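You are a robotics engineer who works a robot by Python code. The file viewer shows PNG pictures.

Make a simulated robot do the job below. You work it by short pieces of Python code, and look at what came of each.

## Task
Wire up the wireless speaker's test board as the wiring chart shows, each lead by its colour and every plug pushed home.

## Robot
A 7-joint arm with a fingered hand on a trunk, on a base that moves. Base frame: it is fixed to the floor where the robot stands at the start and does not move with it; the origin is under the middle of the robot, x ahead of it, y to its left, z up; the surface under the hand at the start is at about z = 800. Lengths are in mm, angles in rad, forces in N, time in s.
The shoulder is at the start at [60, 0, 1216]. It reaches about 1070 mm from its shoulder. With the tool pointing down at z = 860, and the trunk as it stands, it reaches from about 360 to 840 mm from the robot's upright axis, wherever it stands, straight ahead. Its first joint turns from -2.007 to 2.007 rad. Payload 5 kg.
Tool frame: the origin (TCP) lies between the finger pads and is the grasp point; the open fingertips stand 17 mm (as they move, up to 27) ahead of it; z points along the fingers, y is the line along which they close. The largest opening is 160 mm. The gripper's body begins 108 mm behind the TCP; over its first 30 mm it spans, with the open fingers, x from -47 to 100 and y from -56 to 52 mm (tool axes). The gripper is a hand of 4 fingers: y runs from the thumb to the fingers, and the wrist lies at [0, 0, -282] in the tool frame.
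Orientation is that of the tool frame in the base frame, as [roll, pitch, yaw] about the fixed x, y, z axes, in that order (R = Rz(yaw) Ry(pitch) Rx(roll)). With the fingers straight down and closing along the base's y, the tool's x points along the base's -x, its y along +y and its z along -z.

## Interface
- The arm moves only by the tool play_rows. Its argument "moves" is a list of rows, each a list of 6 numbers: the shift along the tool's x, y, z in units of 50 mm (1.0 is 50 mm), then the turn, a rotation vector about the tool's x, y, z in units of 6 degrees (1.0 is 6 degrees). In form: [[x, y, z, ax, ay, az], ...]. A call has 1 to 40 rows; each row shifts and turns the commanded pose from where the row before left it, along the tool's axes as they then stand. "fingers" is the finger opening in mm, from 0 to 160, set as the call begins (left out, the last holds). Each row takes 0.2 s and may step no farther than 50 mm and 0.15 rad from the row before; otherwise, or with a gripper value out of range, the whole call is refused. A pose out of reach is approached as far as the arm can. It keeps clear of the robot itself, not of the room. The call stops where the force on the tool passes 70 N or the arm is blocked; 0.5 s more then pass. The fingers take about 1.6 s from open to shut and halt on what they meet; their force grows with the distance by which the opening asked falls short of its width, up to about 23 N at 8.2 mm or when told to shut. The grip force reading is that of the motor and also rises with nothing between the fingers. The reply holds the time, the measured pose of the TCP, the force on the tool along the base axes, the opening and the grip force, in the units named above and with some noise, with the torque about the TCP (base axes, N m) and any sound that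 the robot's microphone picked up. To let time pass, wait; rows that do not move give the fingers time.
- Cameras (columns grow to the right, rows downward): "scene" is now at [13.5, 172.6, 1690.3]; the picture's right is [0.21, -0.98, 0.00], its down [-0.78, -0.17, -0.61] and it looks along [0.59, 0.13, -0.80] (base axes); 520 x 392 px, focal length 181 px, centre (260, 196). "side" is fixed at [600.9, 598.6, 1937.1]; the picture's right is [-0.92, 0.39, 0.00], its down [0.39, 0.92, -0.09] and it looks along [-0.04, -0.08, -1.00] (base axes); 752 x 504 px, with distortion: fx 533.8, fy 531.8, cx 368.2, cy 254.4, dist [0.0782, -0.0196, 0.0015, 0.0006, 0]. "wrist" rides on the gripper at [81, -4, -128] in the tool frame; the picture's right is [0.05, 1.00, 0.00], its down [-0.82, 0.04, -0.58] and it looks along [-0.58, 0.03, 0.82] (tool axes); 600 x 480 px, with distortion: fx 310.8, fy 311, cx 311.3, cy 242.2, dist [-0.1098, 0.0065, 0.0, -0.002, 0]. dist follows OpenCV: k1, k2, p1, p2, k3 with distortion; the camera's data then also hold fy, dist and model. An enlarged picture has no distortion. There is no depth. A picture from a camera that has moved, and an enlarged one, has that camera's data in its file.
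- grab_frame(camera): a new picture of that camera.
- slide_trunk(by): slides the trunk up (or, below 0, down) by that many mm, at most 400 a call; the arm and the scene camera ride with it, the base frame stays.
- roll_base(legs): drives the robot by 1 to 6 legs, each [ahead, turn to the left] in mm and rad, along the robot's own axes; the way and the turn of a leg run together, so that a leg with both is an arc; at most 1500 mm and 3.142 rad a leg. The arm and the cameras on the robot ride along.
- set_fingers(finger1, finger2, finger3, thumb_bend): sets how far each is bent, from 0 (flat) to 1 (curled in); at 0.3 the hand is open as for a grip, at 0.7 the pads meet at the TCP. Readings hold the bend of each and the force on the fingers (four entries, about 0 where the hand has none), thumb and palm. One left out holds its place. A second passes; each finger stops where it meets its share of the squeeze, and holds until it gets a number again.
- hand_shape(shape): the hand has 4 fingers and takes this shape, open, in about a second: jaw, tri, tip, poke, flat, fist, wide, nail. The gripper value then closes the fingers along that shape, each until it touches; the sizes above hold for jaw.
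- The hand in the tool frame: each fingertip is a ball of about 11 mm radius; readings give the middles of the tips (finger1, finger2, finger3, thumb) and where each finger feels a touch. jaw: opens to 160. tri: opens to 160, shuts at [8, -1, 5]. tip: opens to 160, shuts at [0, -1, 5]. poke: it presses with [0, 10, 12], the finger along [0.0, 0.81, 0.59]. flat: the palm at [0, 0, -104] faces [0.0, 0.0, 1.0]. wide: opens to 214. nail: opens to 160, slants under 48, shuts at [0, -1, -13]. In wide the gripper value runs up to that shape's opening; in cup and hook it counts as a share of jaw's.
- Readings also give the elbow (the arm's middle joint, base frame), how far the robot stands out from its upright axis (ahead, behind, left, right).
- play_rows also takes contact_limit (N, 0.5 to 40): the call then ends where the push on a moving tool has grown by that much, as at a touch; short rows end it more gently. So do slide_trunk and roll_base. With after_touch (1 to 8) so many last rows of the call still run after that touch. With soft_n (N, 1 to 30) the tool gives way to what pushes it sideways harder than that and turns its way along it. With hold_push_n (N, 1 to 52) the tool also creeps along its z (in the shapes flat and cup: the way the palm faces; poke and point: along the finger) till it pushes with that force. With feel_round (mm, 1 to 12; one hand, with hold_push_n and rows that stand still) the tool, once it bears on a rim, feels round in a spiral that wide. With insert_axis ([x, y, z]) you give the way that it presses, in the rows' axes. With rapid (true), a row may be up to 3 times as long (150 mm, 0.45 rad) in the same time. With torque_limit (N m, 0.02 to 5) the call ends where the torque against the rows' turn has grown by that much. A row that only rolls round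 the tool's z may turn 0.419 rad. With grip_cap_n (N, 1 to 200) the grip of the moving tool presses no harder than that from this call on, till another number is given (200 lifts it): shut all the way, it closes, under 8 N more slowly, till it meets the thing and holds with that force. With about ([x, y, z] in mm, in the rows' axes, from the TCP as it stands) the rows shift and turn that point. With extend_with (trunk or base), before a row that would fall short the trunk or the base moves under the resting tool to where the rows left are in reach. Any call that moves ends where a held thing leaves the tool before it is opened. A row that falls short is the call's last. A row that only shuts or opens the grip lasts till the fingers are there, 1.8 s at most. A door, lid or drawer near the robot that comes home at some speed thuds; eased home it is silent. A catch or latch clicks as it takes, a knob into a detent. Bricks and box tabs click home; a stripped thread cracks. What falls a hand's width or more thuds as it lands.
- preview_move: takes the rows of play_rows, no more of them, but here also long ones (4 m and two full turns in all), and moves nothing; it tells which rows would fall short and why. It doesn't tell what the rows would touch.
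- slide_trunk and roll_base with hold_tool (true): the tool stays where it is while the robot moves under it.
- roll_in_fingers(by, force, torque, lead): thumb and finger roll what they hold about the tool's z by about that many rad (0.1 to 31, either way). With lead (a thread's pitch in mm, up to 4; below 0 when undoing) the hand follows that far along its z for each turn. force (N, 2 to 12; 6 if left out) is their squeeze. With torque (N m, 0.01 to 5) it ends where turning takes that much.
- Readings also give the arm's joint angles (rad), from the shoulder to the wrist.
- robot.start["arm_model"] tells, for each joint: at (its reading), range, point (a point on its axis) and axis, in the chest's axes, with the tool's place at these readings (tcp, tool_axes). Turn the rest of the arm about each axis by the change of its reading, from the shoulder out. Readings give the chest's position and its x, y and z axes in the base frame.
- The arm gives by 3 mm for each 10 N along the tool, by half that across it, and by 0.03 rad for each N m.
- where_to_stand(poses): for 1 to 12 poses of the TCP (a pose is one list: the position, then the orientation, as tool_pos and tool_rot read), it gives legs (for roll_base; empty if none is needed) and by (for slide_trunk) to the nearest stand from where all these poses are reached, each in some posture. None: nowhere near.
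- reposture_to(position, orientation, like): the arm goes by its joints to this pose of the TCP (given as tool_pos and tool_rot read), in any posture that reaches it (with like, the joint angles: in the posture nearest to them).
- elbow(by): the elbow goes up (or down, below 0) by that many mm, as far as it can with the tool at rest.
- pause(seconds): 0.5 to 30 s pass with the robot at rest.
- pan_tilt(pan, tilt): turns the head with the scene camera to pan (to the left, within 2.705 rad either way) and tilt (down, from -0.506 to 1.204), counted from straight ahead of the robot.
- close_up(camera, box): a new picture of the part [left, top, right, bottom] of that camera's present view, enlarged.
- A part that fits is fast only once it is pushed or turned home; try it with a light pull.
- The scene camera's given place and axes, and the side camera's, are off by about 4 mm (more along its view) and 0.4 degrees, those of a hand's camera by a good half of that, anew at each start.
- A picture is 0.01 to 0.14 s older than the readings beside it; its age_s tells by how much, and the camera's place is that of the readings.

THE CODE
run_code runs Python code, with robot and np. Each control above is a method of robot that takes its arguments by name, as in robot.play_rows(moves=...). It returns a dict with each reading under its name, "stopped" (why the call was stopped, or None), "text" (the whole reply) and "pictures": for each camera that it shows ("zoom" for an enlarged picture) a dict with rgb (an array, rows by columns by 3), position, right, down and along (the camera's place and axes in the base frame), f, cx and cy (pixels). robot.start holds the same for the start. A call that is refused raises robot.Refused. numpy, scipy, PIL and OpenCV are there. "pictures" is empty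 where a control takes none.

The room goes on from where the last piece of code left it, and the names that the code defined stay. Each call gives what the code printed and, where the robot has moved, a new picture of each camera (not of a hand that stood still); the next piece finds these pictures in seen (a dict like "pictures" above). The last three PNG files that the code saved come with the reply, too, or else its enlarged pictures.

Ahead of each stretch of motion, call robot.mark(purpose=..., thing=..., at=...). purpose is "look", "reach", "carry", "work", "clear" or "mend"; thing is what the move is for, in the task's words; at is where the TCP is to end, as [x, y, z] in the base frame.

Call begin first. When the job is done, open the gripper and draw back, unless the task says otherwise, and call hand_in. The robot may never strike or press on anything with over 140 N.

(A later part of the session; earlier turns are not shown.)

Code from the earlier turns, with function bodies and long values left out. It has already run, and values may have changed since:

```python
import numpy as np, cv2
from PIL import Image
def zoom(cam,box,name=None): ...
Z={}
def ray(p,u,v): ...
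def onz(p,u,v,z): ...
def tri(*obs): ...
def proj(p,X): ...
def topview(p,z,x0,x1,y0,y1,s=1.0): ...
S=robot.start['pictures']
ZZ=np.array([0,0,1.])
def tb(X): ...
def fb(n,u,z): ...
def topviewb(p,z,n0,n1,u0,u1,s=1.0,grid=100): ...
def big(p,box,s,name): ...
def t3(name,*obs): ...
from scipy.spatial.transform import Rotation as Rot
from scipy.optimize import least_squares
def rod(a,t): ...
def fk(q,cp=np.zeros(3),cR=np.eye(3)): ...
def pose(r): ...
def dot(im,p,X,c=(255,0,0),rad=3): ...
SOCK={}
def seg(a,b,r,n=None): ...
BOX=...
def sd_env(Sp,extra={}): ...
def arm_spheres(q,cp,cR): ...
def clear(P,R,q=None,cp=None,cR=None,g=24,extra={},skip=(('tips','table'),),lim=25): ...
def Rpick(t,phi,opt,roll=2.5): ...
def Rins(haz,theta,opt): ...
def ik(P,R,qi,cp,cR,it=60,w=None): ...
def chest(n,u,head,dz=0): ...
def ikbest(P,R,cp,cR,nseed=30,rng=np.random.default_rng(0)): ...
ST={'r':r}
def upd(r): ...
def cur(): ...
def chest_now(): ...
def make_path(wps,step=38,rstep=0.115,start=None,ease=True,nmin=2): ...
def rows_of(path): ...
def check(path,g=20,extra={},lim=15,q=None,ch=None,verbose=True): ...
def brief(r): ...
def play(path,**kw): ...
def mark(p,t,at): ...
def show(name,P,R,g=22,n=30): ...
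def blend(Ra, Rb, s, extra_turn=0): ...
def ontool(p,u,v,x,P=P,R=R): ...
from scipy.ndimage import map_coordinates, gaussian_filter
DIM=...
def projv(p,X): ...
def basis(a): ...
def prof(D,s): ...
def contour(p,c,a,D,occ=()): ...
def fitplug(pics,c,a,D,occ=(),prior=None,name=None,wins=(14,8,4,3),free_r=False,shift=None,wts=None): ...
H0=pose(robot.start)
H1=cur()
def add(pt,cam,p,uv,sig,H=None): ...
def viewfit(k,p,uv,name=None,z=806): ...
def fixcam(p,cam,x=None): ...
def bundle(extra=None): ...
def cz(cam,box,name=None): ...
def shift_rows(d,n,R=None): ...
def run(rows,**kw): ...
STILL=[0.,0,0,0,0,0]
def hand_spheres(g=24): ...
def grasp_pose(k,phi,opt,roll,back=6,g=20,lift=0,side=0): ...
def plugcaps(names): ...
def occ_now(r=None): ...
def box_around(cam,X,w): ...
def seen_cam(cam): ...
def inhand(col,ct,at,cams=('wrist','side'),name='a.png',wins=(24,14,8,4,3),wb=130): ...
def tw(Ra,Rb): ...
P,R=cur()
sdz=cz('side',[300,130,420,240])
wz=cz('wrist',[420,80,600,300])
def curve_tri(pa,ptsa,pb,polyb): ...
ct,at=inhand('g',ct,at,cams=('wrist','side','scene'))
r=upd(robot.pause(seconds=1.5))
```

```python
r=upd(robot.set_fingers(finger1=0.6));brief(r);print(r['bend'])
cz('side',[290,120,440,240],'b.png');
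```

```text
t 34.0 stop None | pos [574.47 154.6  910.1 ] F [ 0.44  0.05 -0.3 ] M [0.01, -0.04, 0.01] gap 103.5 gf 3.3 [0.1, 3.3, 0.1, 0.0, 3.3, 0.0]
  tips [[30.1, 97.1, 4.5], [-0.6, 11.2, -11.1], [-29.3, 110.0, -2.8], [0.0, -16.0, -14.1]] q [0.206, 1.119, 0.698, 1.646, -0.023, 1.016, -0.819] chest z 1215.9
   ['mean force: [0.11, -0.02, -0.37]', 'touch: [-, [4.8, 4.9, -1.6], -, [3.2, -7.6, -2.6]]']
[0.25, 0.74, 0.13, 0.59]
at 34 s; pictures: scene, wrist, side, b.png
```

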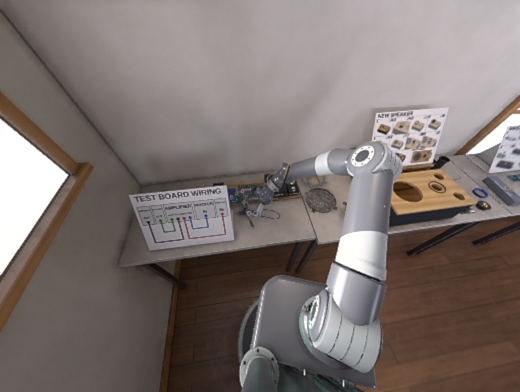

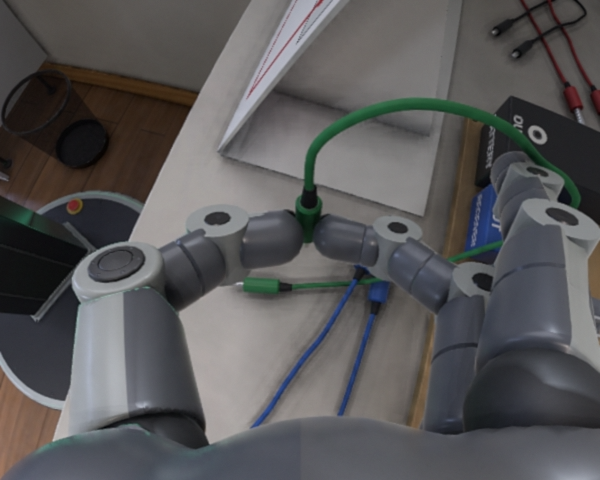

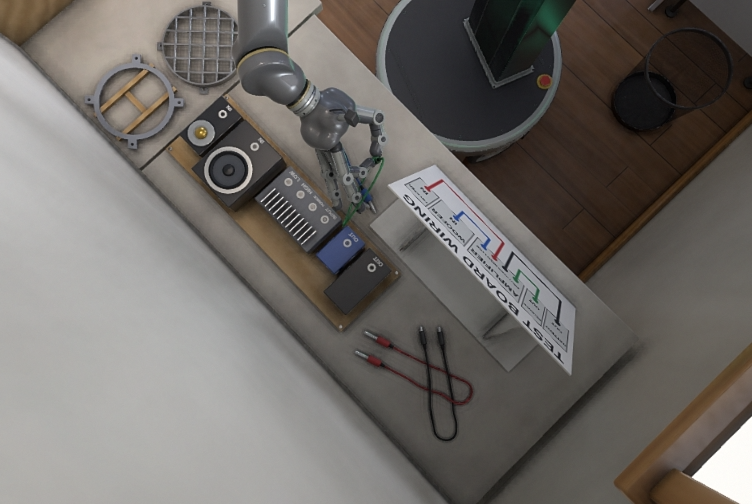

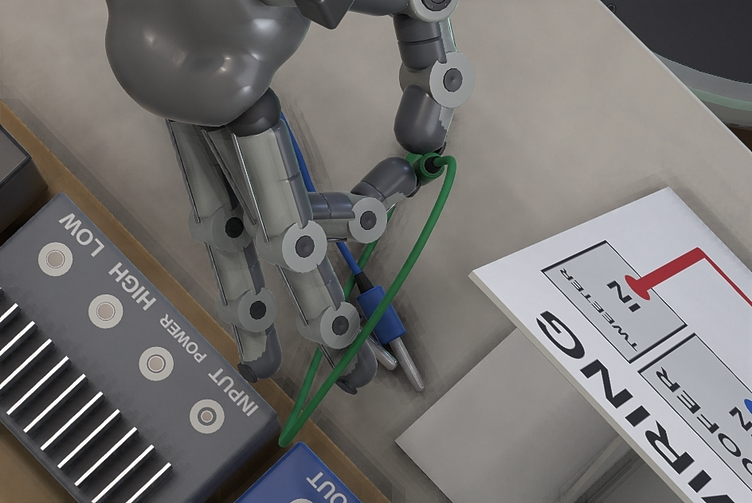

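```python
P0,R0=cur()
Ru=Rins(285,12,'M')
path=make_path([(fb(590,105,902),Ru)],rstep=0.12)
check(path,g=6,lim=40)
mark('mend','green lead, cord off the finger',path[-1][0])
r=play(path)
cz('side',[280,100,440,230],'b.png');cz('scene',[215,170,300,234],'c.png');
```

```text
rows 8 q end [-0.23  0.78  0.33  1.77 -0.24  0.76 -0.31] 
 near: [(31.5, 0, ('f3', 'amp'))]
t 36.4 stop None | pos [590.49 107.12 901.2 ] F [ 0.75 -0.28 -0.7 ] M [-0.03, 0.03, 0.0] gap 102.0 gf 3.0 [0.0, 2.9, 0.0, 0.0, 2.8, 0.1]
  tips [[29.9, 95.0, 5.1], [-0.6, 11.2, -11.1], [-29.3, 110.0, -2.8], [0.0, -16.0, -14.1]] q [-0.23, 0.777, 0.333, 1.772, -0.241, 0.757, -0.312] chest z 1215.9
   ['touch: [-, [4.1, 3.5, -1.1], -, [2.6, -7.9, -2.2]]', "joints allow a turn about the tool's z of: [4.887, -3.142]"]
  err [ 0.49  2.12 -0.8 ] [-0.3  -0.29  0.34]
at 36 s; pictures: scene, wrist, side, b.png, c.png
```

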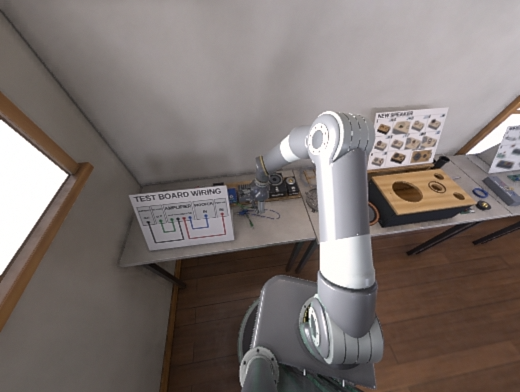

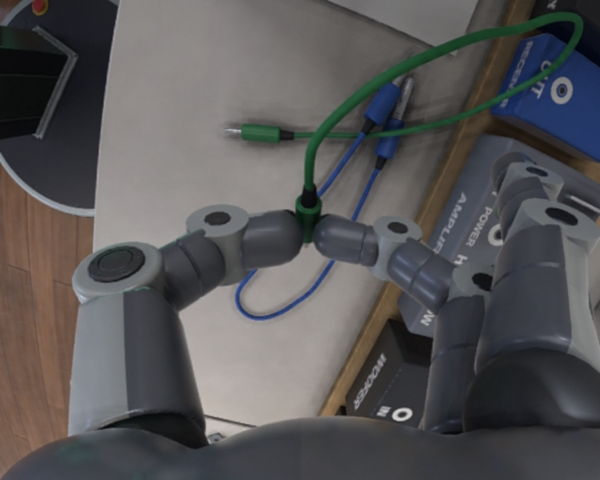

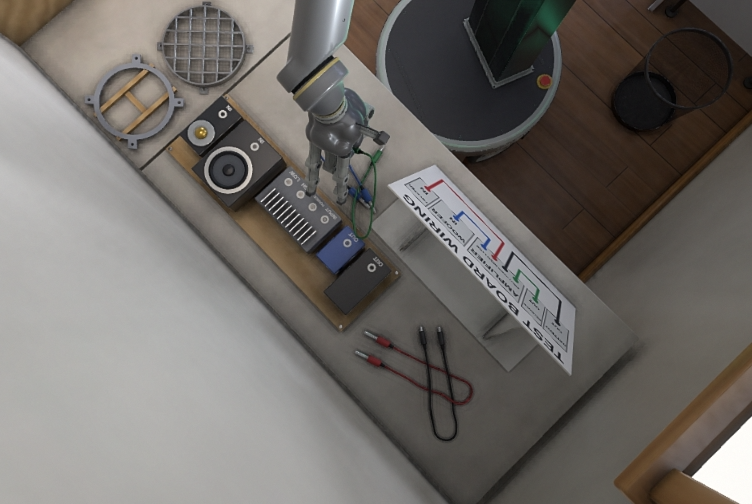

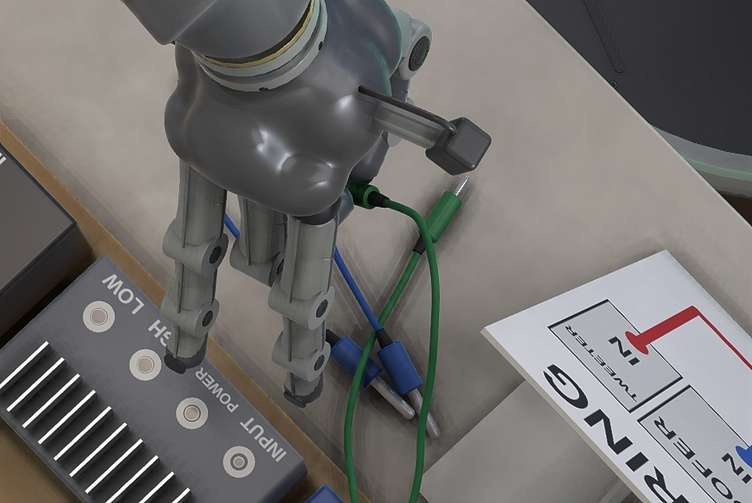

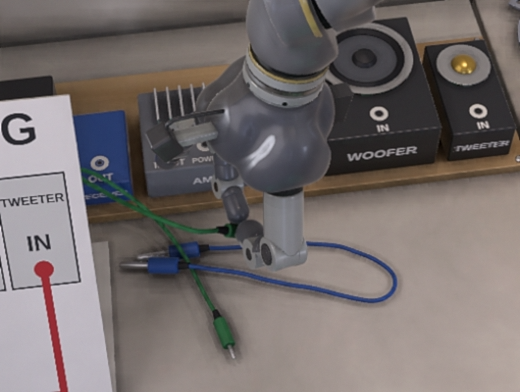

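```python
ct,at=inhand('g',ct,at,cams=('wrist','side'))
def ins_pose(sock,col,ct,at,haz,opt,height,tilt=0,lat=0):
    # hand pose that puts the pin's tip 'height' above the socket; tilt>0 leaves the hand that much more upright
    th=np.degrees(np.arctan2(abs(at[0]),at[2]));R=Rins(haz,th,opt);a=R@at
    ax=np.cross(a,-ZZ);s=np.linalg.norm(ax)
    if s>1e-6: R=rod(ax/s,np.arcsin(s))@R
    h=fb(np.cos(np.radians(haz)),np.sin(np.radians(haz)),0);R=rod(np.cross(h,ZZ),np.radians(tilt))@R
    tip=ct+at*(14+DIM[col]['pl'])
    return SOCK[sock]+ZZ*height-R@tip,R
Ph,Rh=ins_pose('REC','g',ct,at,288,'M',15,8)
print(tb(Ph),np.degrees(np.arccos(-Rh[2,2])))
P0,R0=cur()
path=make_path([(fb(670,175,918),blend(R0,Rh,0.55)),(Ph+ZZ*15+fb(-3,-3,0),blend(R0,Rh,0.97)),(Ph,Rh)],step=30)
check(path,g=6,lim=30)
print(clear(*ins_pose('REC','g',ct,at,288,'M',-7,8),g=6))
print(robot.preview_move(moves=rows_of(path))['text'])
```

```text
fit c [588.13 109.45 902.7 ] a [0.214, -0.759, -0.615] r 5.95 n 74 med res 0.24 shift [[-1.6319800746003696e-07, -1.8878029037158465e-05], [-3.472221763647067, -1.7529565711328903]]
in hand c [ 3.11 -1.66 -0.9 ] a [-0.896, 0.003, 0.443] theta 63.7
[725.1  230.15 883.14] 55.69362276789486
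rows 10 q end [-0.2   1.53  0.63  0.67 -0.2   1.6  -0.91] 
 near: [(27.0, 10, ('f3', 'bat')), (28.8, 10, ('f3', 'fins')), (29.2, 10, ('wedge', 'fins'))]
[(7.2, 'wedge', 'fins'), (9.8, 'f3', 'fins'), (9.8, 'tips', 'rec'), (13.3, 'knuck', 'rec'), (13.7, 'dist', 'rec'), (14.1, 'knuck', 'amp'), (14.8, 'pinch', 'amp'), (15.3, 'f3', 'amp'), (15.6, 'dist', 'amp'), (16.3, 'pinch', 'rec'), (17.2, 'wedge', 'amp'), (21.4, 'f3', 'board'), (22.2, 'palm', 'fins'), (22.3, 'tips', 'amp'), (23.8, 'f3', 'bat')]
every row is in reach
fingertips at the last pose, as now bent (base frame): [[660.0, 544.0, 906.0], [613.0, 469.0, 890.0], [697.0, 522.0, 860.0], [593.0, 450.0, 892.0]]
at 36 s; pictures: scene, wrist, side, a.png
```

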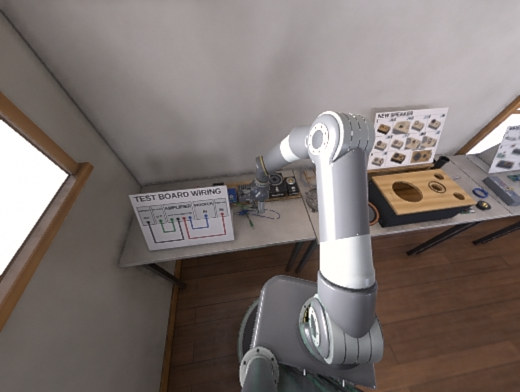

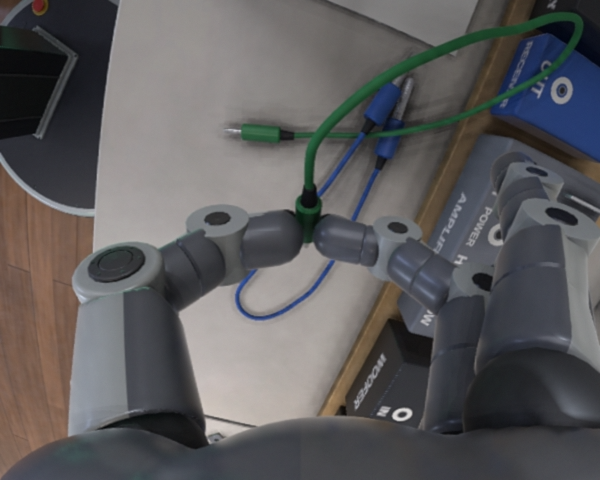

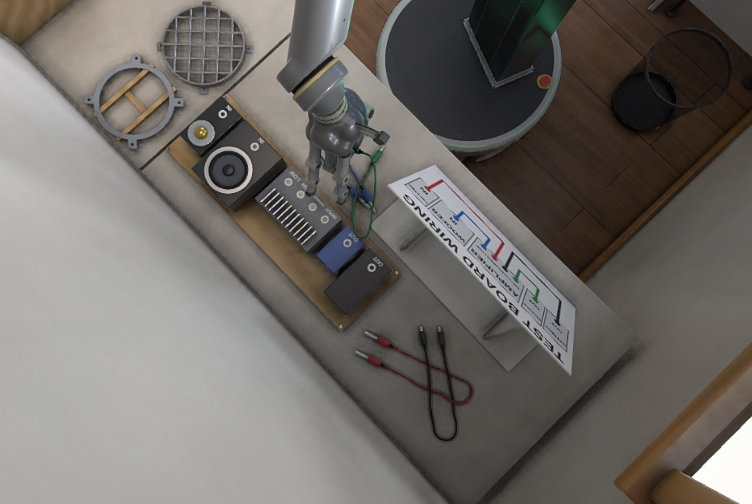

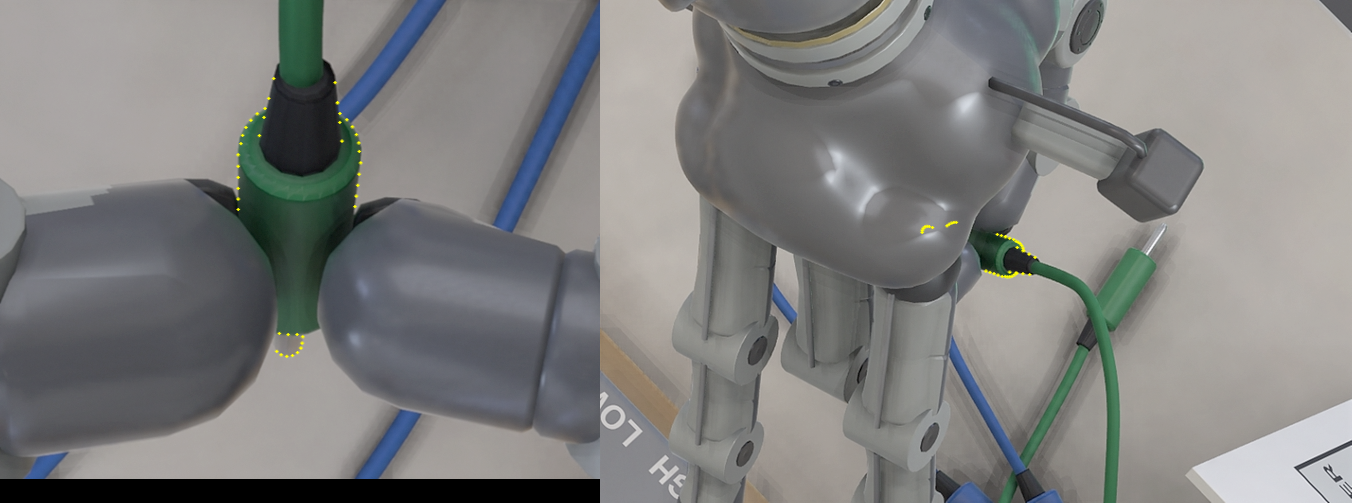

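```python
Ph,Rh=ins_pose('REC','g',ct,at,285,'M',15,8)
path=make_path([(fb(670,175,918),blend(R0,Rh,0.55)),(Ph+ZZ*15+fb(-3,-3,0),blend(R0,Rh,0.97)),(Ph,Rh)],step=28)
check(path,g=6,lim=25)
mark('carry','green lead, first plug to RECEIVER OUT',Ph-ZZ*15)
r=play(path)
ct,at=inhand('g',ct,at,cams=('wrist','side','scene'))
```

```text
rows 10 q end [-0.16  1.49  0.65  0.78 -0.14  1.48 -0.85] 
 near: []
t 38.7 stop None | pos [725.84 228.98 883.1 ] F [-0.2   0.61 -1.3 ] M [0.03, 0.01, -0.05] gap 102.0 gf 2.8 [0.0, 2.9, 0.0, 0.0, 3.0, 0.1]
  tips [[29.9, 95.0, 5.1], [-0.6, 11.2, -11.1], [-29.3, 110.0, -2.8], [0.0, -16.0, -14.1]] q [-0.155, 1.492, 0.642, 0.775, -0.141, 1.494, -0.857] chest z 1216.0
   ['touch: [-, [3.2, 3.5, -1.6], -, [4.3, -7.5, -1.2]]', "joints allow a turn about the tool's z of: [4.189, -2.269]"]
  err [ 0.57 -1.12 -0.04] [ 0.28  0.29 -0.02]
fit c [724.39 230.22 888.17] a [0.038, -0.145, -0.989] r 5.97 n 152 med res 0.24 shift [[-7.891354790624595e-06, -1.0112062986983212e-06], [0.4292385789603911, 2.755966790387559], [0.2479325135674811, 0.5862293500464886]]
in hand c [ 5.07 -1.11 -1.53] a [-0.904, 0.007, 0.428] theta 64.7
at 39 s; pictures: scene, wrist, side, a.png
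```

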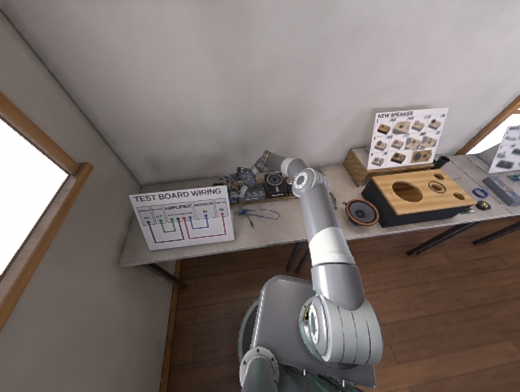

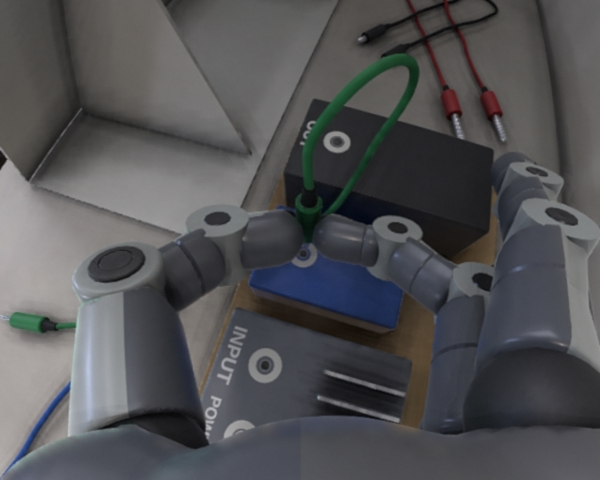

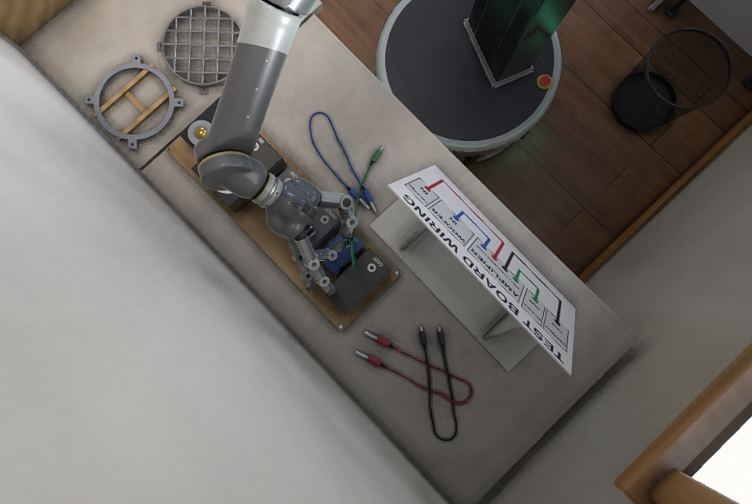

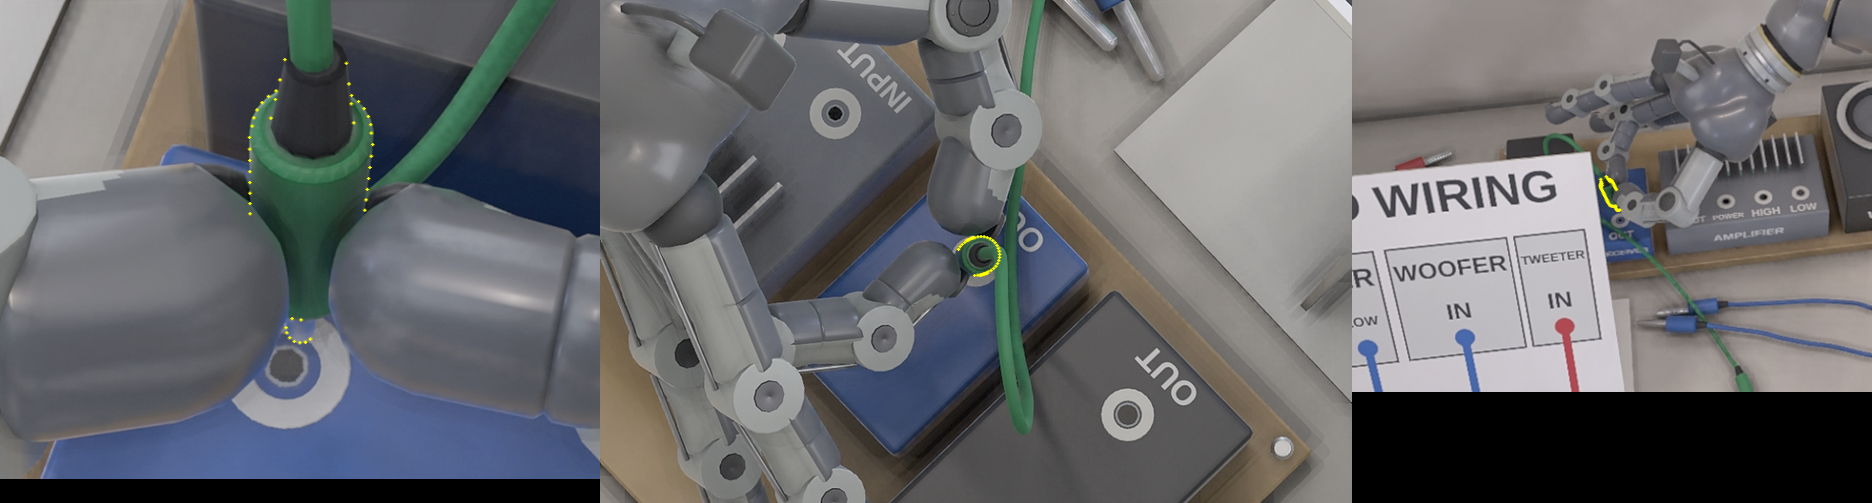

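```python
def fitring(p,X,r0=8.45,free_z=False,free_r=False,wins=(25,12,6,3),draw=None):
    X=np.array(X,float);g=gaussian_filter(p['rgb'].astype(float).min(2),0.8);th=np.linspace(0,2*np.pi,72,endpoint=False);E=np.stack([np.cos(th),np.sin(th),0*th],1);rr=r0
    ppm=p['f']/np.linalg.norm(X-p['position'])
    for win in wins:
        wn=max(2,win*min(1,ppm/8));uv=projv(p,X+rr*E);tg=projv(p,X+rr*E+0.1*np.cross(ZZ,E))-uv;nn=np.stack([tg[:,1],-tg[:,0]],1);nn/=np.linalg.norm(nn,axis=1)[:,None];nn*=np.sign(((uv-projv(p,X))*nn).sum(1))[:,None]
        ks=np.arange(-wn-1,wn+1.01,0.25);pts=uv[:,None]+ks[None,:,None]*nn[:,None];pr=map_coordinates(g,[pts[...,1],pts[...,0]],order=1,mode='nearest')
        d=pr[:,:-8]-pr[:,8:];i=d.argmax(1);gm=d.max(1);ins=pr[np.arange(72),np.maximum(i-2,0)]
        ok=(gm>0.4*np.percentile(gm,85))&(ins>0.8*np.percentile(ins,85));UV=uv+ks[4:-4][i][:,None]*nn
        def res(x):
            o=((projv(p,X+x[:3]+(rr+x[3])*E)-UV)*nn).sum(1)[ok];return np.r_[np.sign(o)*np.sqrt(np.log1p(o**2)),x[2]*(0.02 if free_z else 100),x[3]*(0.01 if free_r else 100)]
        so=least_squares(res,np.zeros(4));X=X+so.x[:3];rr+=so.x[3]
    if draw is not None:
        for q in list(projv(p,X+rr*E)[ok])+[projv(p,X)[0]]: cv2.circle(draw,(int(q[0]*16),int(q[1]*16)),16,(255,0,0),-1,cv2.LINE_AA,4)
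    return X,rr,int(ok.sum()),float(np.median(np.abs(so.fun[:-2])))
SZ={'LOW':'amp','HIGH':'amp','POWER':'amp','INPUT':'amp','REC':'bat','BAT':'bat','WOOF':'spk','TWEET':'spk'}
SUV={}
for k,z in SZ.items():
    p=fixcam(Z[z],'side');X,rr,n,e=fitring(p,SOCK[k],free_r=True,wins=(8,6,6));SUV[k]=proj(p,X);print(k,tb(X),round(rr,2),n,round(e,2))
WR={}
ims=[]
for k in ('REC','INPUT','BAT'):
    p=ST['pics'][0] if k=='REC' else cz('wrist',box_around('wrist',SOCK[k],110));im=p['rgb'].copy()
    X0=onz(p,287,366,SOCK[k][2]) if k=='REC' else SOCK[k]
    X,rr,n,e=fitring(p,X0,free_z=True,draw=im);ims.append(im);WR[k]=(p,proj(p,X))
    X2,e2=tri((p,*proj(p,X)),(fixcam(Z[SZ[k]],'side'),*SUV[k]))
    print(k,'wrist alone',tb(X),n,round(e,2),'with side',tb(X2),e2)
Image.fromarray(np.hstack(ims)).save('a.png')
```

```text
LOW [724.58  51.94 853.8 ] 8.47 72 0.01
HIGH [724.53  88.08 853.8 ] 8.46 72 0.23
POWER [724.49 124.24 853.8 ] 8.46 72 0.06
INPUT [724.44 160.37 853.8 ] 8.47 72 0.04
REC [724.39 226.75 843.5 ] 8.49 72 0.21
BAT [723.7  298.54 850.  ] 8.59 72 0.16
WOOF [724.57 -44.71 869.5 ] 8.5 72 0.05
TWEET [ 724.89 -143.91  858.  ] 8.5 72 0.13
REC wrist alone [723.66 226.83 844.65] 35 0.22 with side [724.05 226.84 844.71] [0.39, 0.39]
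INPUT wrist alone [723.84 160.68 855.83] 72 0.25 with side [724.31 160.89 857.55] [0.33, 0.33]
BAT wrist alone [735.03 201.1  972.39] 12 1.03 with side [722.29 297.07 816.81] [0.14, 0.14]
at 39 s; pictures: a.png
```

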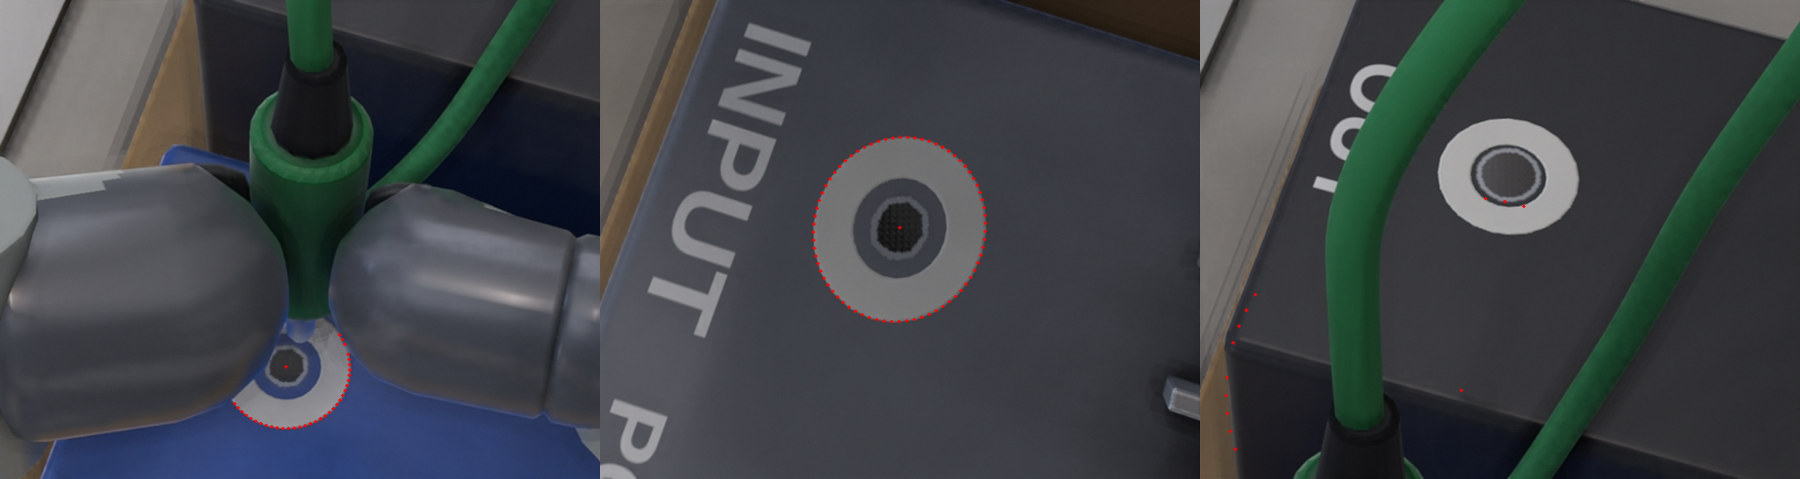

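```python
p=WR['BAT'][0];X0=tri((p,308,176),(fixcam(Z['bat'],'side'),*SUV['BAT']))[0]
X,rr,n,e=fitring(p,X0,r0=8.48,free_z=True);print('BAT',tb(X0),tb(X),n,e);SOCK['BAT']=onz(fixcam(Z['bat'],'side'),*SUV['BAT'],X[2]);BOX['bat'][1][2]=X[2]
def tie(p,k,X):
    # move a side picture's camera so that its ray through socket k passes through X
    o,d=ray(fixcam(Z[SZ[k]],'side'),*SUV[k]);v=X-o;off=v-(v@d)*d;q=dict(p);q['position']=p['position']+off;return q,off
def aim(k,col,ct,at,uv=None,name='a.png',Xs=None,wb=130,scene=False,wins=(16,8,4,3)):
    P,R=cur();c=P+R@ct;a=R@at
    w=cz('wrist',box_around('wrist',c+a*10,wb));s=cz('side',box_around('side',c+a*6,120));im=w['rgb'].copy()
    if Xs is None:
        X0=SOCK[k] if uv is None else onz(w,*uv,SOCK[k][2])
        Xs,rr,n,e=fitring(w,X0,r0=8.48,free_z=True,draw=im,wins=(14,8,4,3));print('socket',tb(Xs),n,round(e,2))
    s,off=tie(s,k,Xs);print('side tie',tb(off))
    pics=[w,s];sh=[0,0.3]
    if scene: pics.append(cz('scene',box_around('scene',c+a*6,85)));sh.append(2.5)
    c0=c.copy();c,a=fitplug(pics,c,a,DIM[col],occ=occ_now(),name=name,wins=wins,shift=sh,prior=lambda c,a:(c-c0)*0.05)
    Image.fromarray(im).save('ring.png')
    tip=c+a*(14+DIM[col]['pl']);ct,at=R.T@(c-P),R.T@a
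    print('tip - socket',tb(tip-Xs),'tilt deg',np.degrees(tb(a)[:2]),'in hand',ct,np.round(at,3).tolist(),'theta %.1f'%np.degrees(np.arctan2(abs(at[0]),at[2])))
    return ct,at,Xs,tip
SOCK['REC']=fb(723.66,226.83,844.4)
ct,at,Xs,tip=aim('REC','g',ct,at)
```

```text
BAT [723.92 299.09 862.8 ] [723.55 298.86 863.21] 72 0.12447277229730581
socket [723.59 227.13 843.71] 35 0.18
side tie [-0.81  0.36 -0.  ]
fit c [724.23 230.9  886.79] a [0.041, -0.153, -0.987] r 5.98 n 94 med res 0.29 shift [[-2.2778571112777944e-05, 5.639283602654846e-05], [0.12006207015931554, 0.12964158075460686]]
tip - socket [ 1.78 -0.51 15.43] tilt deg [ 2.33 -8.75] in hand [ 4.32 -1.08 -0.18] [-0.907, 0.007, 0.421] theta 65.1
at 39 s; pictures: a.png, ring.png
```

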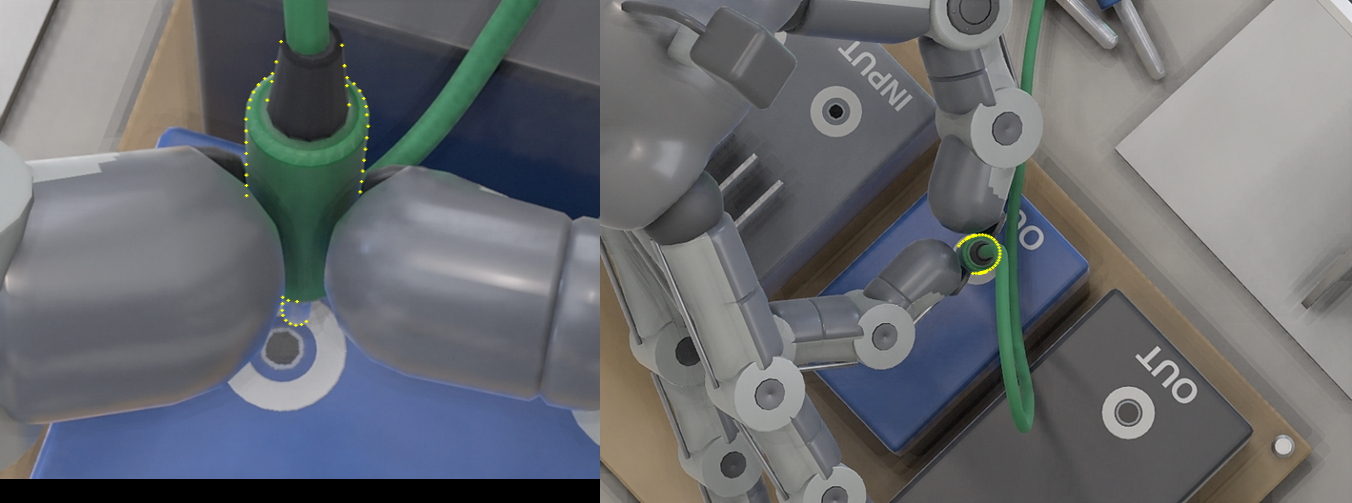

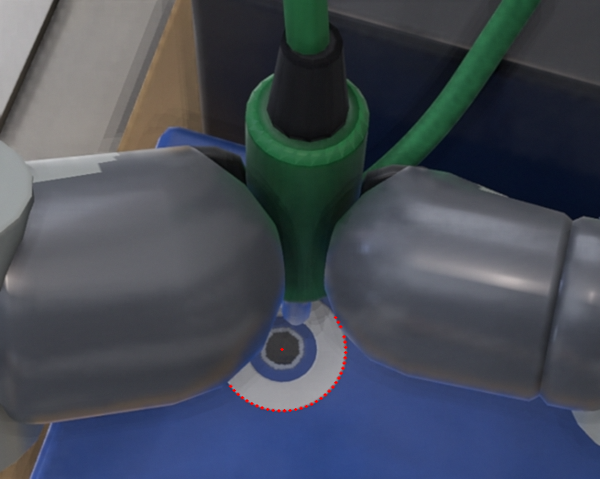

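```python
d=Xs-tip+ZZ*3;P0,R0=cur()
r=run(shift_rows(d,3)+[STILL]);print('asked',tb(d),'got',tb(cur()[0]-P0))
ct,at,Xs,tip=aim('REC','g',ct,at)
```

```text
t 39.7 stop None | pos [724.9  228.48 869.9 ] F [0.49 0.46 0.5 ] M [0.01, 0.03, -0.01] gap 102.0 gf 3.2 [0.0, 3.1, 0.0, 0.0, 3.1, 0.0]
  tips [[29.9, 95.0, 5.1], [-0.6, 11.2, -11.1], [-29.3, 110.0, -2.8], [0.0, -16.0, -14.1]] q [-0.159, 1.513, 0.641, 0.766, -0.14, 1.484, -0.864] chest z 1215.9
   ['touch: [-, [3.6, 4.4, -1.4], -, [3.5, -7.3, -2.5]]', "joints allow a turn about the tool's z of: [4.189, -2.269]"]
asked [ -1.78   0.51 -12.43] got [ -0.94  -0.5  -13.2 ]
socket [722.46 227.47 841.9 ] 23 0.17
side tie [-1.85  0.9  -0.01]
fit c [721.99 229.93 874.36] a [0.051, -0.215, -0.975] r 5.95 n 96 med res 0.47 shift [[2.028295805033365e-05, -2.146850477243171e-05], [-0.029033845162126544, -0.07122383744458048]]
tip - socket [ 0.95 -3.56  5.16] tilt deg [  2.9  -12.32] in hand [ 4.88 -2.48 -0.71] [-0.932, 0.002, 0.364] theta 68.7
at 40 s; pictures: scene, wrist, side, a.png, ring.png
```

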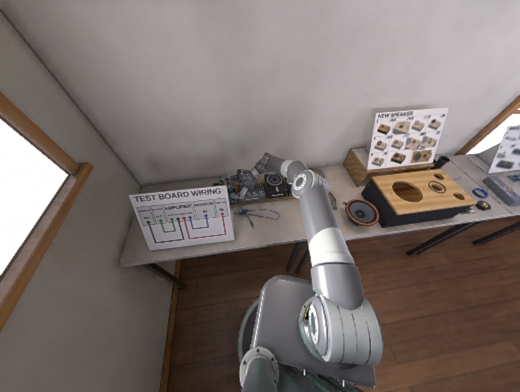

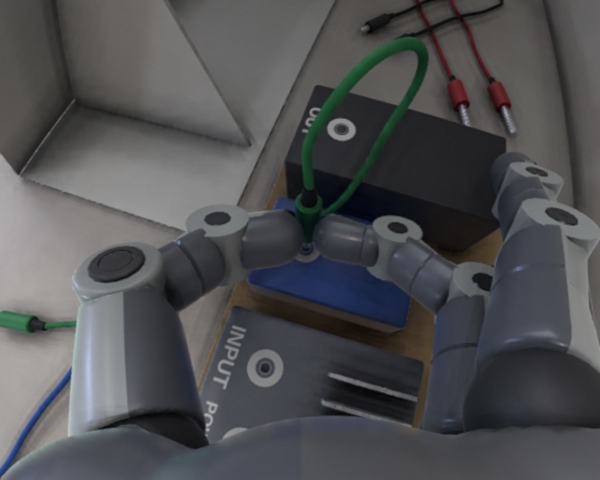

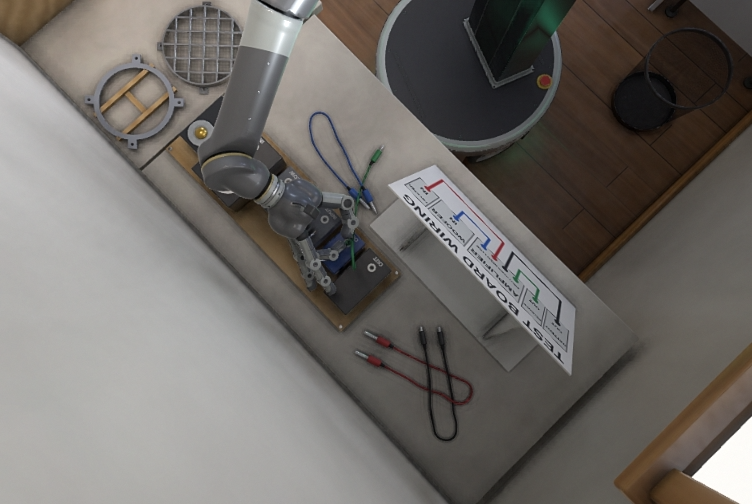

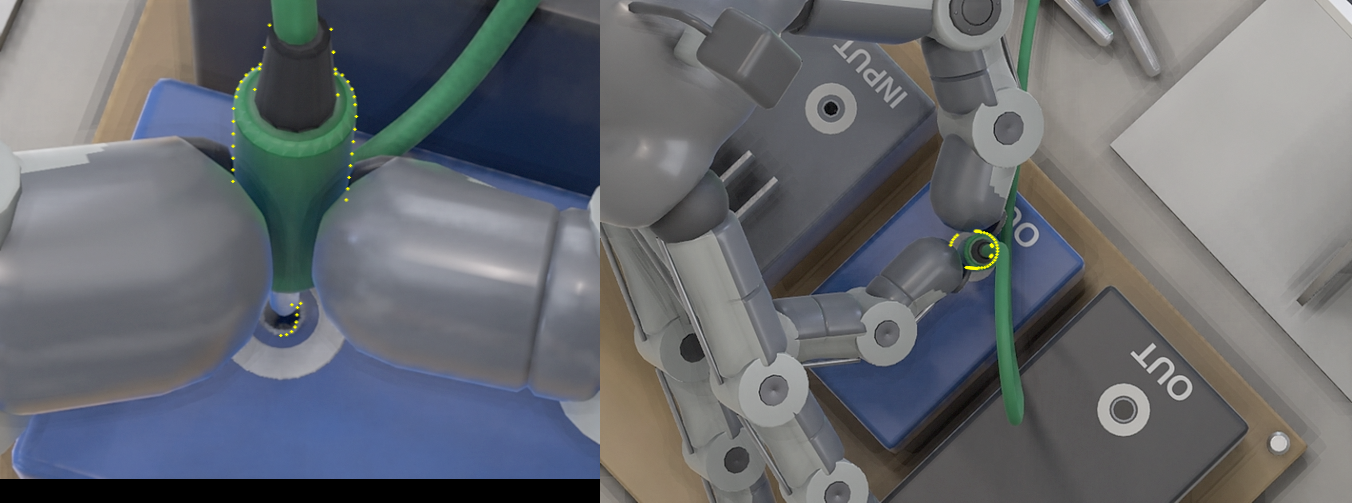

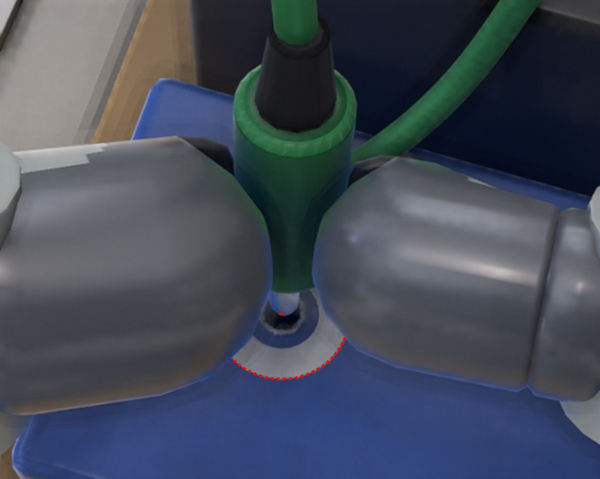

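```python
ct,at=np.array([4.3,-1.08,-0.2]),np.array([-0.907,0.007,0.421])
P0,R0=cur();mark('work','green lead, plug into RECEIVER OUT',P0-ZZ*16)
h=fb(np.cos(np.radians(285)),np.sin(np.radians(285)),0)
r=run(shift_rows(-ZZ*2.0-0.3*R0[:,1]+0.4*h,2)+shift_rows(-ZZ*6.5+0.6*h,7),contact_limit=1.8);print('got',tb(cur()[0]-P0))
cz('wrist',[245,170,375,274],'a.png');cz('side',[310,210,390,263],'b.png');
```

```text
t 42.0 stop stopped in row 9: the force on the tool changed by as much as was asked; the commanded pose now lies on the row's line, as far along as the tool got | pos [723.67 227.77 866.5 ] F [-0.39 -0.18  0.4 ] M [0.0, 0.01, 0.0] gap 102.1 gf 3.7 [0.0, 3.3, 0.1, 0.0, 3.6, 0.1]
  tips [[29.9, 95.0, 5.1], [-0.6, 11.2, -11.1], [-29.3, 110.0, -2.8], [0.5, -15.9, -13.6]] q [-0.159, 1.522, 0.639, 0.759, -0.14, 1.484, -0.869] chest z 1215.9
   ['touch: [-, [1.2, 3.9, -0.4], -, [4.0, -7.9, -0.9]]', "joints allow a turn about the tool's z of: [4.189, -2.269]", "stopped in row 9: the force on the tool changed by as much as was asked; the commanded pose now lies on the row's line, as far along as the tool got"]
got [-1.23 -0.71 -3.4 ]
at 42 s; pictures: scene, wrist, side, a.png, b.png
```

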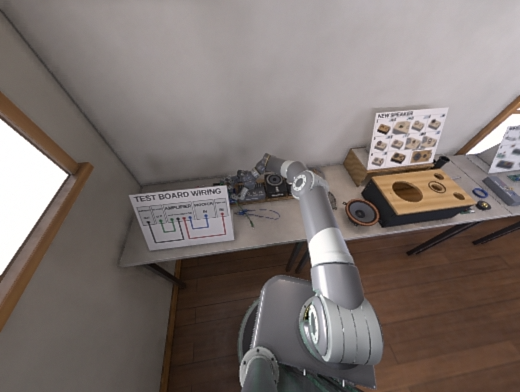

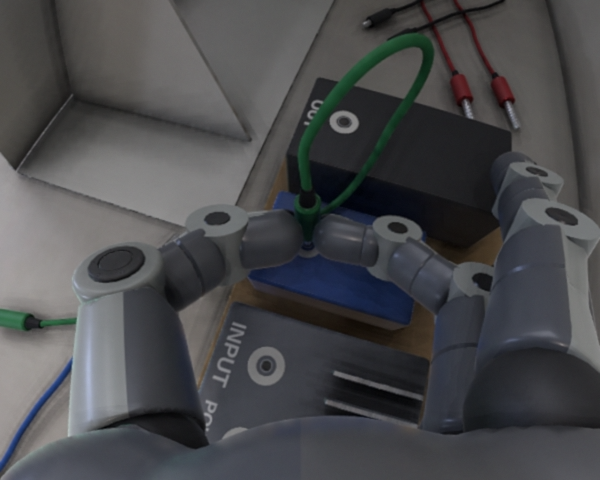

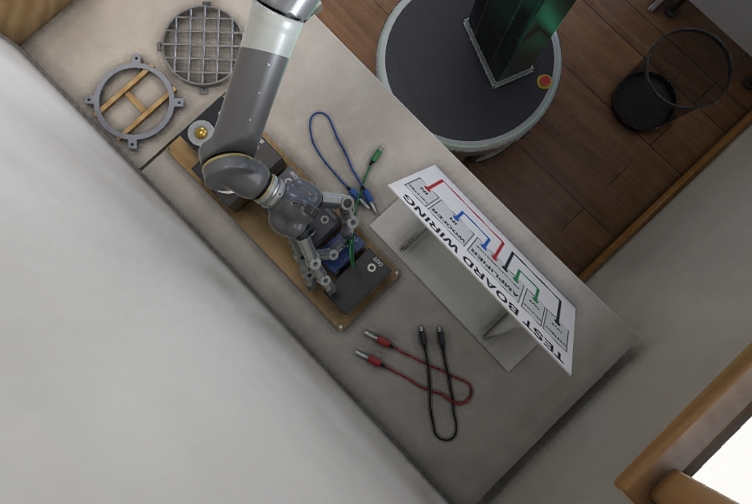

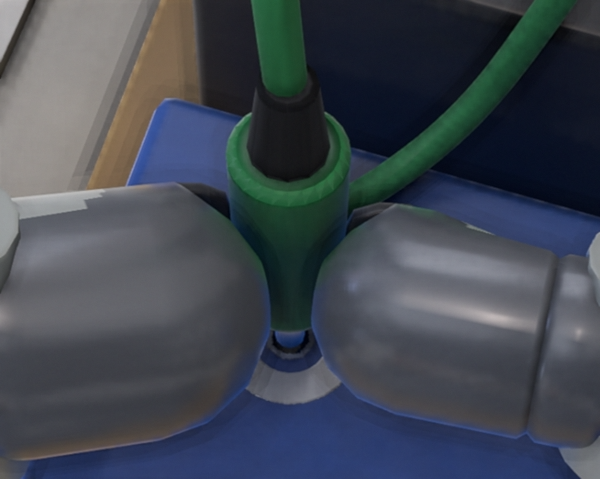

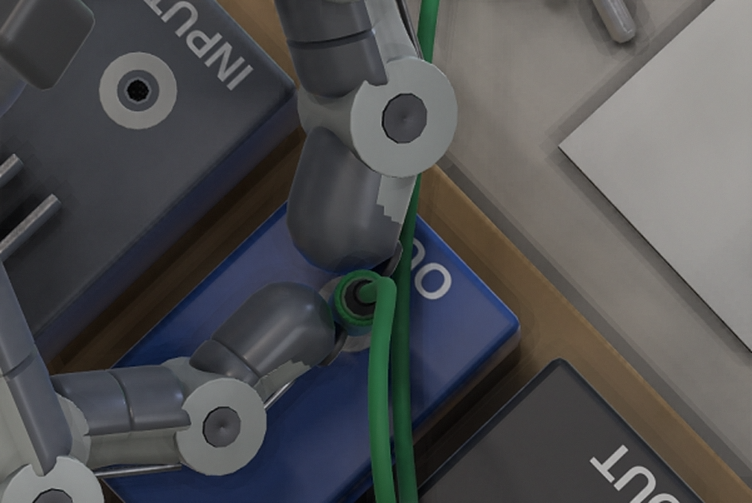

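```python
_contour=contour
NOPIN=[False]
def contour(p,c,a,D,occ=()):
    o=_contour(p,c,a,D,occ)
    return [x for x in o if not(NOPIN[0] and x[4] in('pr','tip'))]
def seated(k,col,c,a,name='a.png',pin=False,Xs=None,scene=False,wins=(12,6,4,3)):
    NOPIN[0]=not pin
    Xs=SOCK[k] if Xs is None else Xs;P,R=cur()
    w=cz('wrist',box_around('wrist',c,130));s,off=tie(cz('side',box_around('side',c,120)),k,Xs);pics=[w,s];sh=[1.5,0.3]
    if scene: pics.append(cz('scene',box_around('scene',c,85)));sh.append(2.5)
    c0=c.copy()
    def pr(c,a):
        X=c+a*(Xs[2]-c[2])/a[2];return np.r_[(c-c0)*0.05,(X-Xs)[:2]*2]
    c,a=fitplug(pics,c,a,DIM[col],occ=occ_now(),name=name,wins=wins,shift=sh,prior=pr);NOPIN[0]=False
    tip=c+a*(14+DIM[col]['pl']);ct,at=R.T@(c-P),R.T@a
    print('tip - socket',tb(tip-Xs),'tilt deg',np.degrees(tb(a)[:2]),'in hand',ct,np.round(at,3).tolist(),'theta %.1f'%np.degrees(np.arctan2(abs(at[0]),at[2])))
    return c,a
SOCK['REC']=fb(723.5,227.0,844.0)
P,R=cur();c,a=seated('REC','g',P+R@ct,R@at)
```

```text
fit c [720.91 229.56 870.77] a [0.047, -0.148, -0.988] r 5.95 n 63 med res 0.50 shift [[1.9262215957861768, 0.6138103164242726], [0.17652232743238197, -0.4377701703913379]]
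tip - socket [-1.28 -1.59 -0.89] tilt deg [ 2.67 -8.49] in hand [ 4.89 -2.24 -0.36] [-0.905, 0.014, 0.425] theta 64.9
at 42 s; pictures: a.png
```

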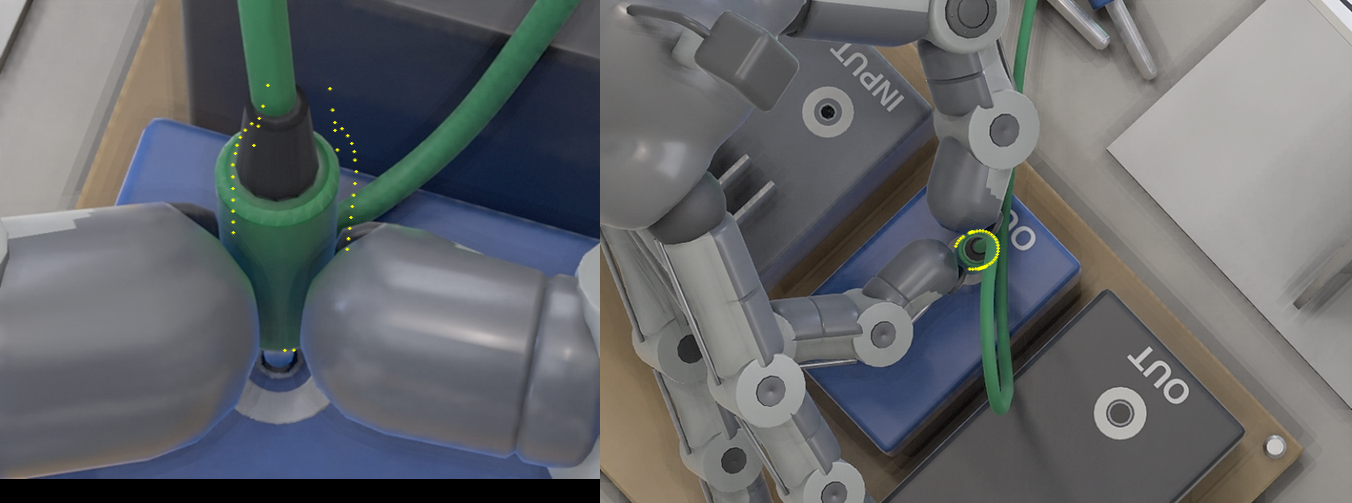

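```python
g=robot.grab_frame(camera='wrist');print(g['text']);print(g.keys())
def refresh():
    g=robot.grab_frame(camera='wrist')
    if 'tool_pos' in g: ST['r']={**ST['r'],**g}
    return g
P,R=cur();print('old',tb(P),R.T@(g['pictures']['wrist']['position']-P))
refresh();P,R=cur();print('new',tb(P),R.T@(g['pictures']['wrist']['position']-P))
```

```text
taken
dict_keys(['stopped', 'text', 'taken', 'pictures'])
old [723.67 227.77 866.5 ] [  80.71   -4.64 -126.39]
new [723.67 227.77 866.5 ] [  80.71   -4.64 -126.39]
at 42 s; pictures: none, as the robot has not moved
```

```python
def camR(p):
    A=np.stack([p['right'],p['down'],p['along']],1);u_,_,vt=np.linalg.svd(A);return u_@vt
for nm,H,p in [('start',H0,S['wrist']),('H1',H1,Z['w2'])]:
    print(nm,H[1].T@(p['position']-H[0]),np.degrees(Rot.from_matrix(H[1].T@camR(p)).as_rotvec()))
print('seen',R.T@(seen['wrist']['position']-P),np.degrees(Rot.from_matrix(R.T@camR(seen['wrist'])).as_rotvec()))
r=upd(robot.pause(seconds=0.5));brief(r);P,R=cur();p=seen_cam('wrist')
print('now',R.T@(p['position']-P),np.degrees(Rot.from_matrix(R.T@camR(p)).as_rotvec()))
```

```text
start [  81.35   -2.49 -126.86] [-28.06 -26.62  84.02]
H1 [  78.98   -3.33 -127.29] [-28.04 -26.68  84.18]
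seen [  80.71   -4.64 -126.39] [-28.21 -26.85  84.03]
t 42.6 stop None | pos [723.8  227.82 866.4 ] F [-1.01 -0.69 -1.4 ] M [-0.02, -0.01, 0.04] gap 102.1 gf 3.6 [0.0, 3.4, 0.1, 0.1, 3.5, 0.0]
  tips [[29.9, 95.0, 5.1], [-0.6, 11.2, -11.1], [-29.3, 110.0, -2.8], [0.5, -15.9, -13.6]] q [-0.159, 1.524, 0.639, 0.759, -0.14, 1.484, -0.869] chest z 1215.9
   ['mean force: [-0.16, -0.52, -0.13]', 'touch: [-, [2.3, 3.7, -0.7], -, [4.1, -8.1, -1.3]]']
now [  80.7    -4.78 -126.41] [-28.2  -26.84  84.02]
at 43 s; pictures: scene, wrist, side
```

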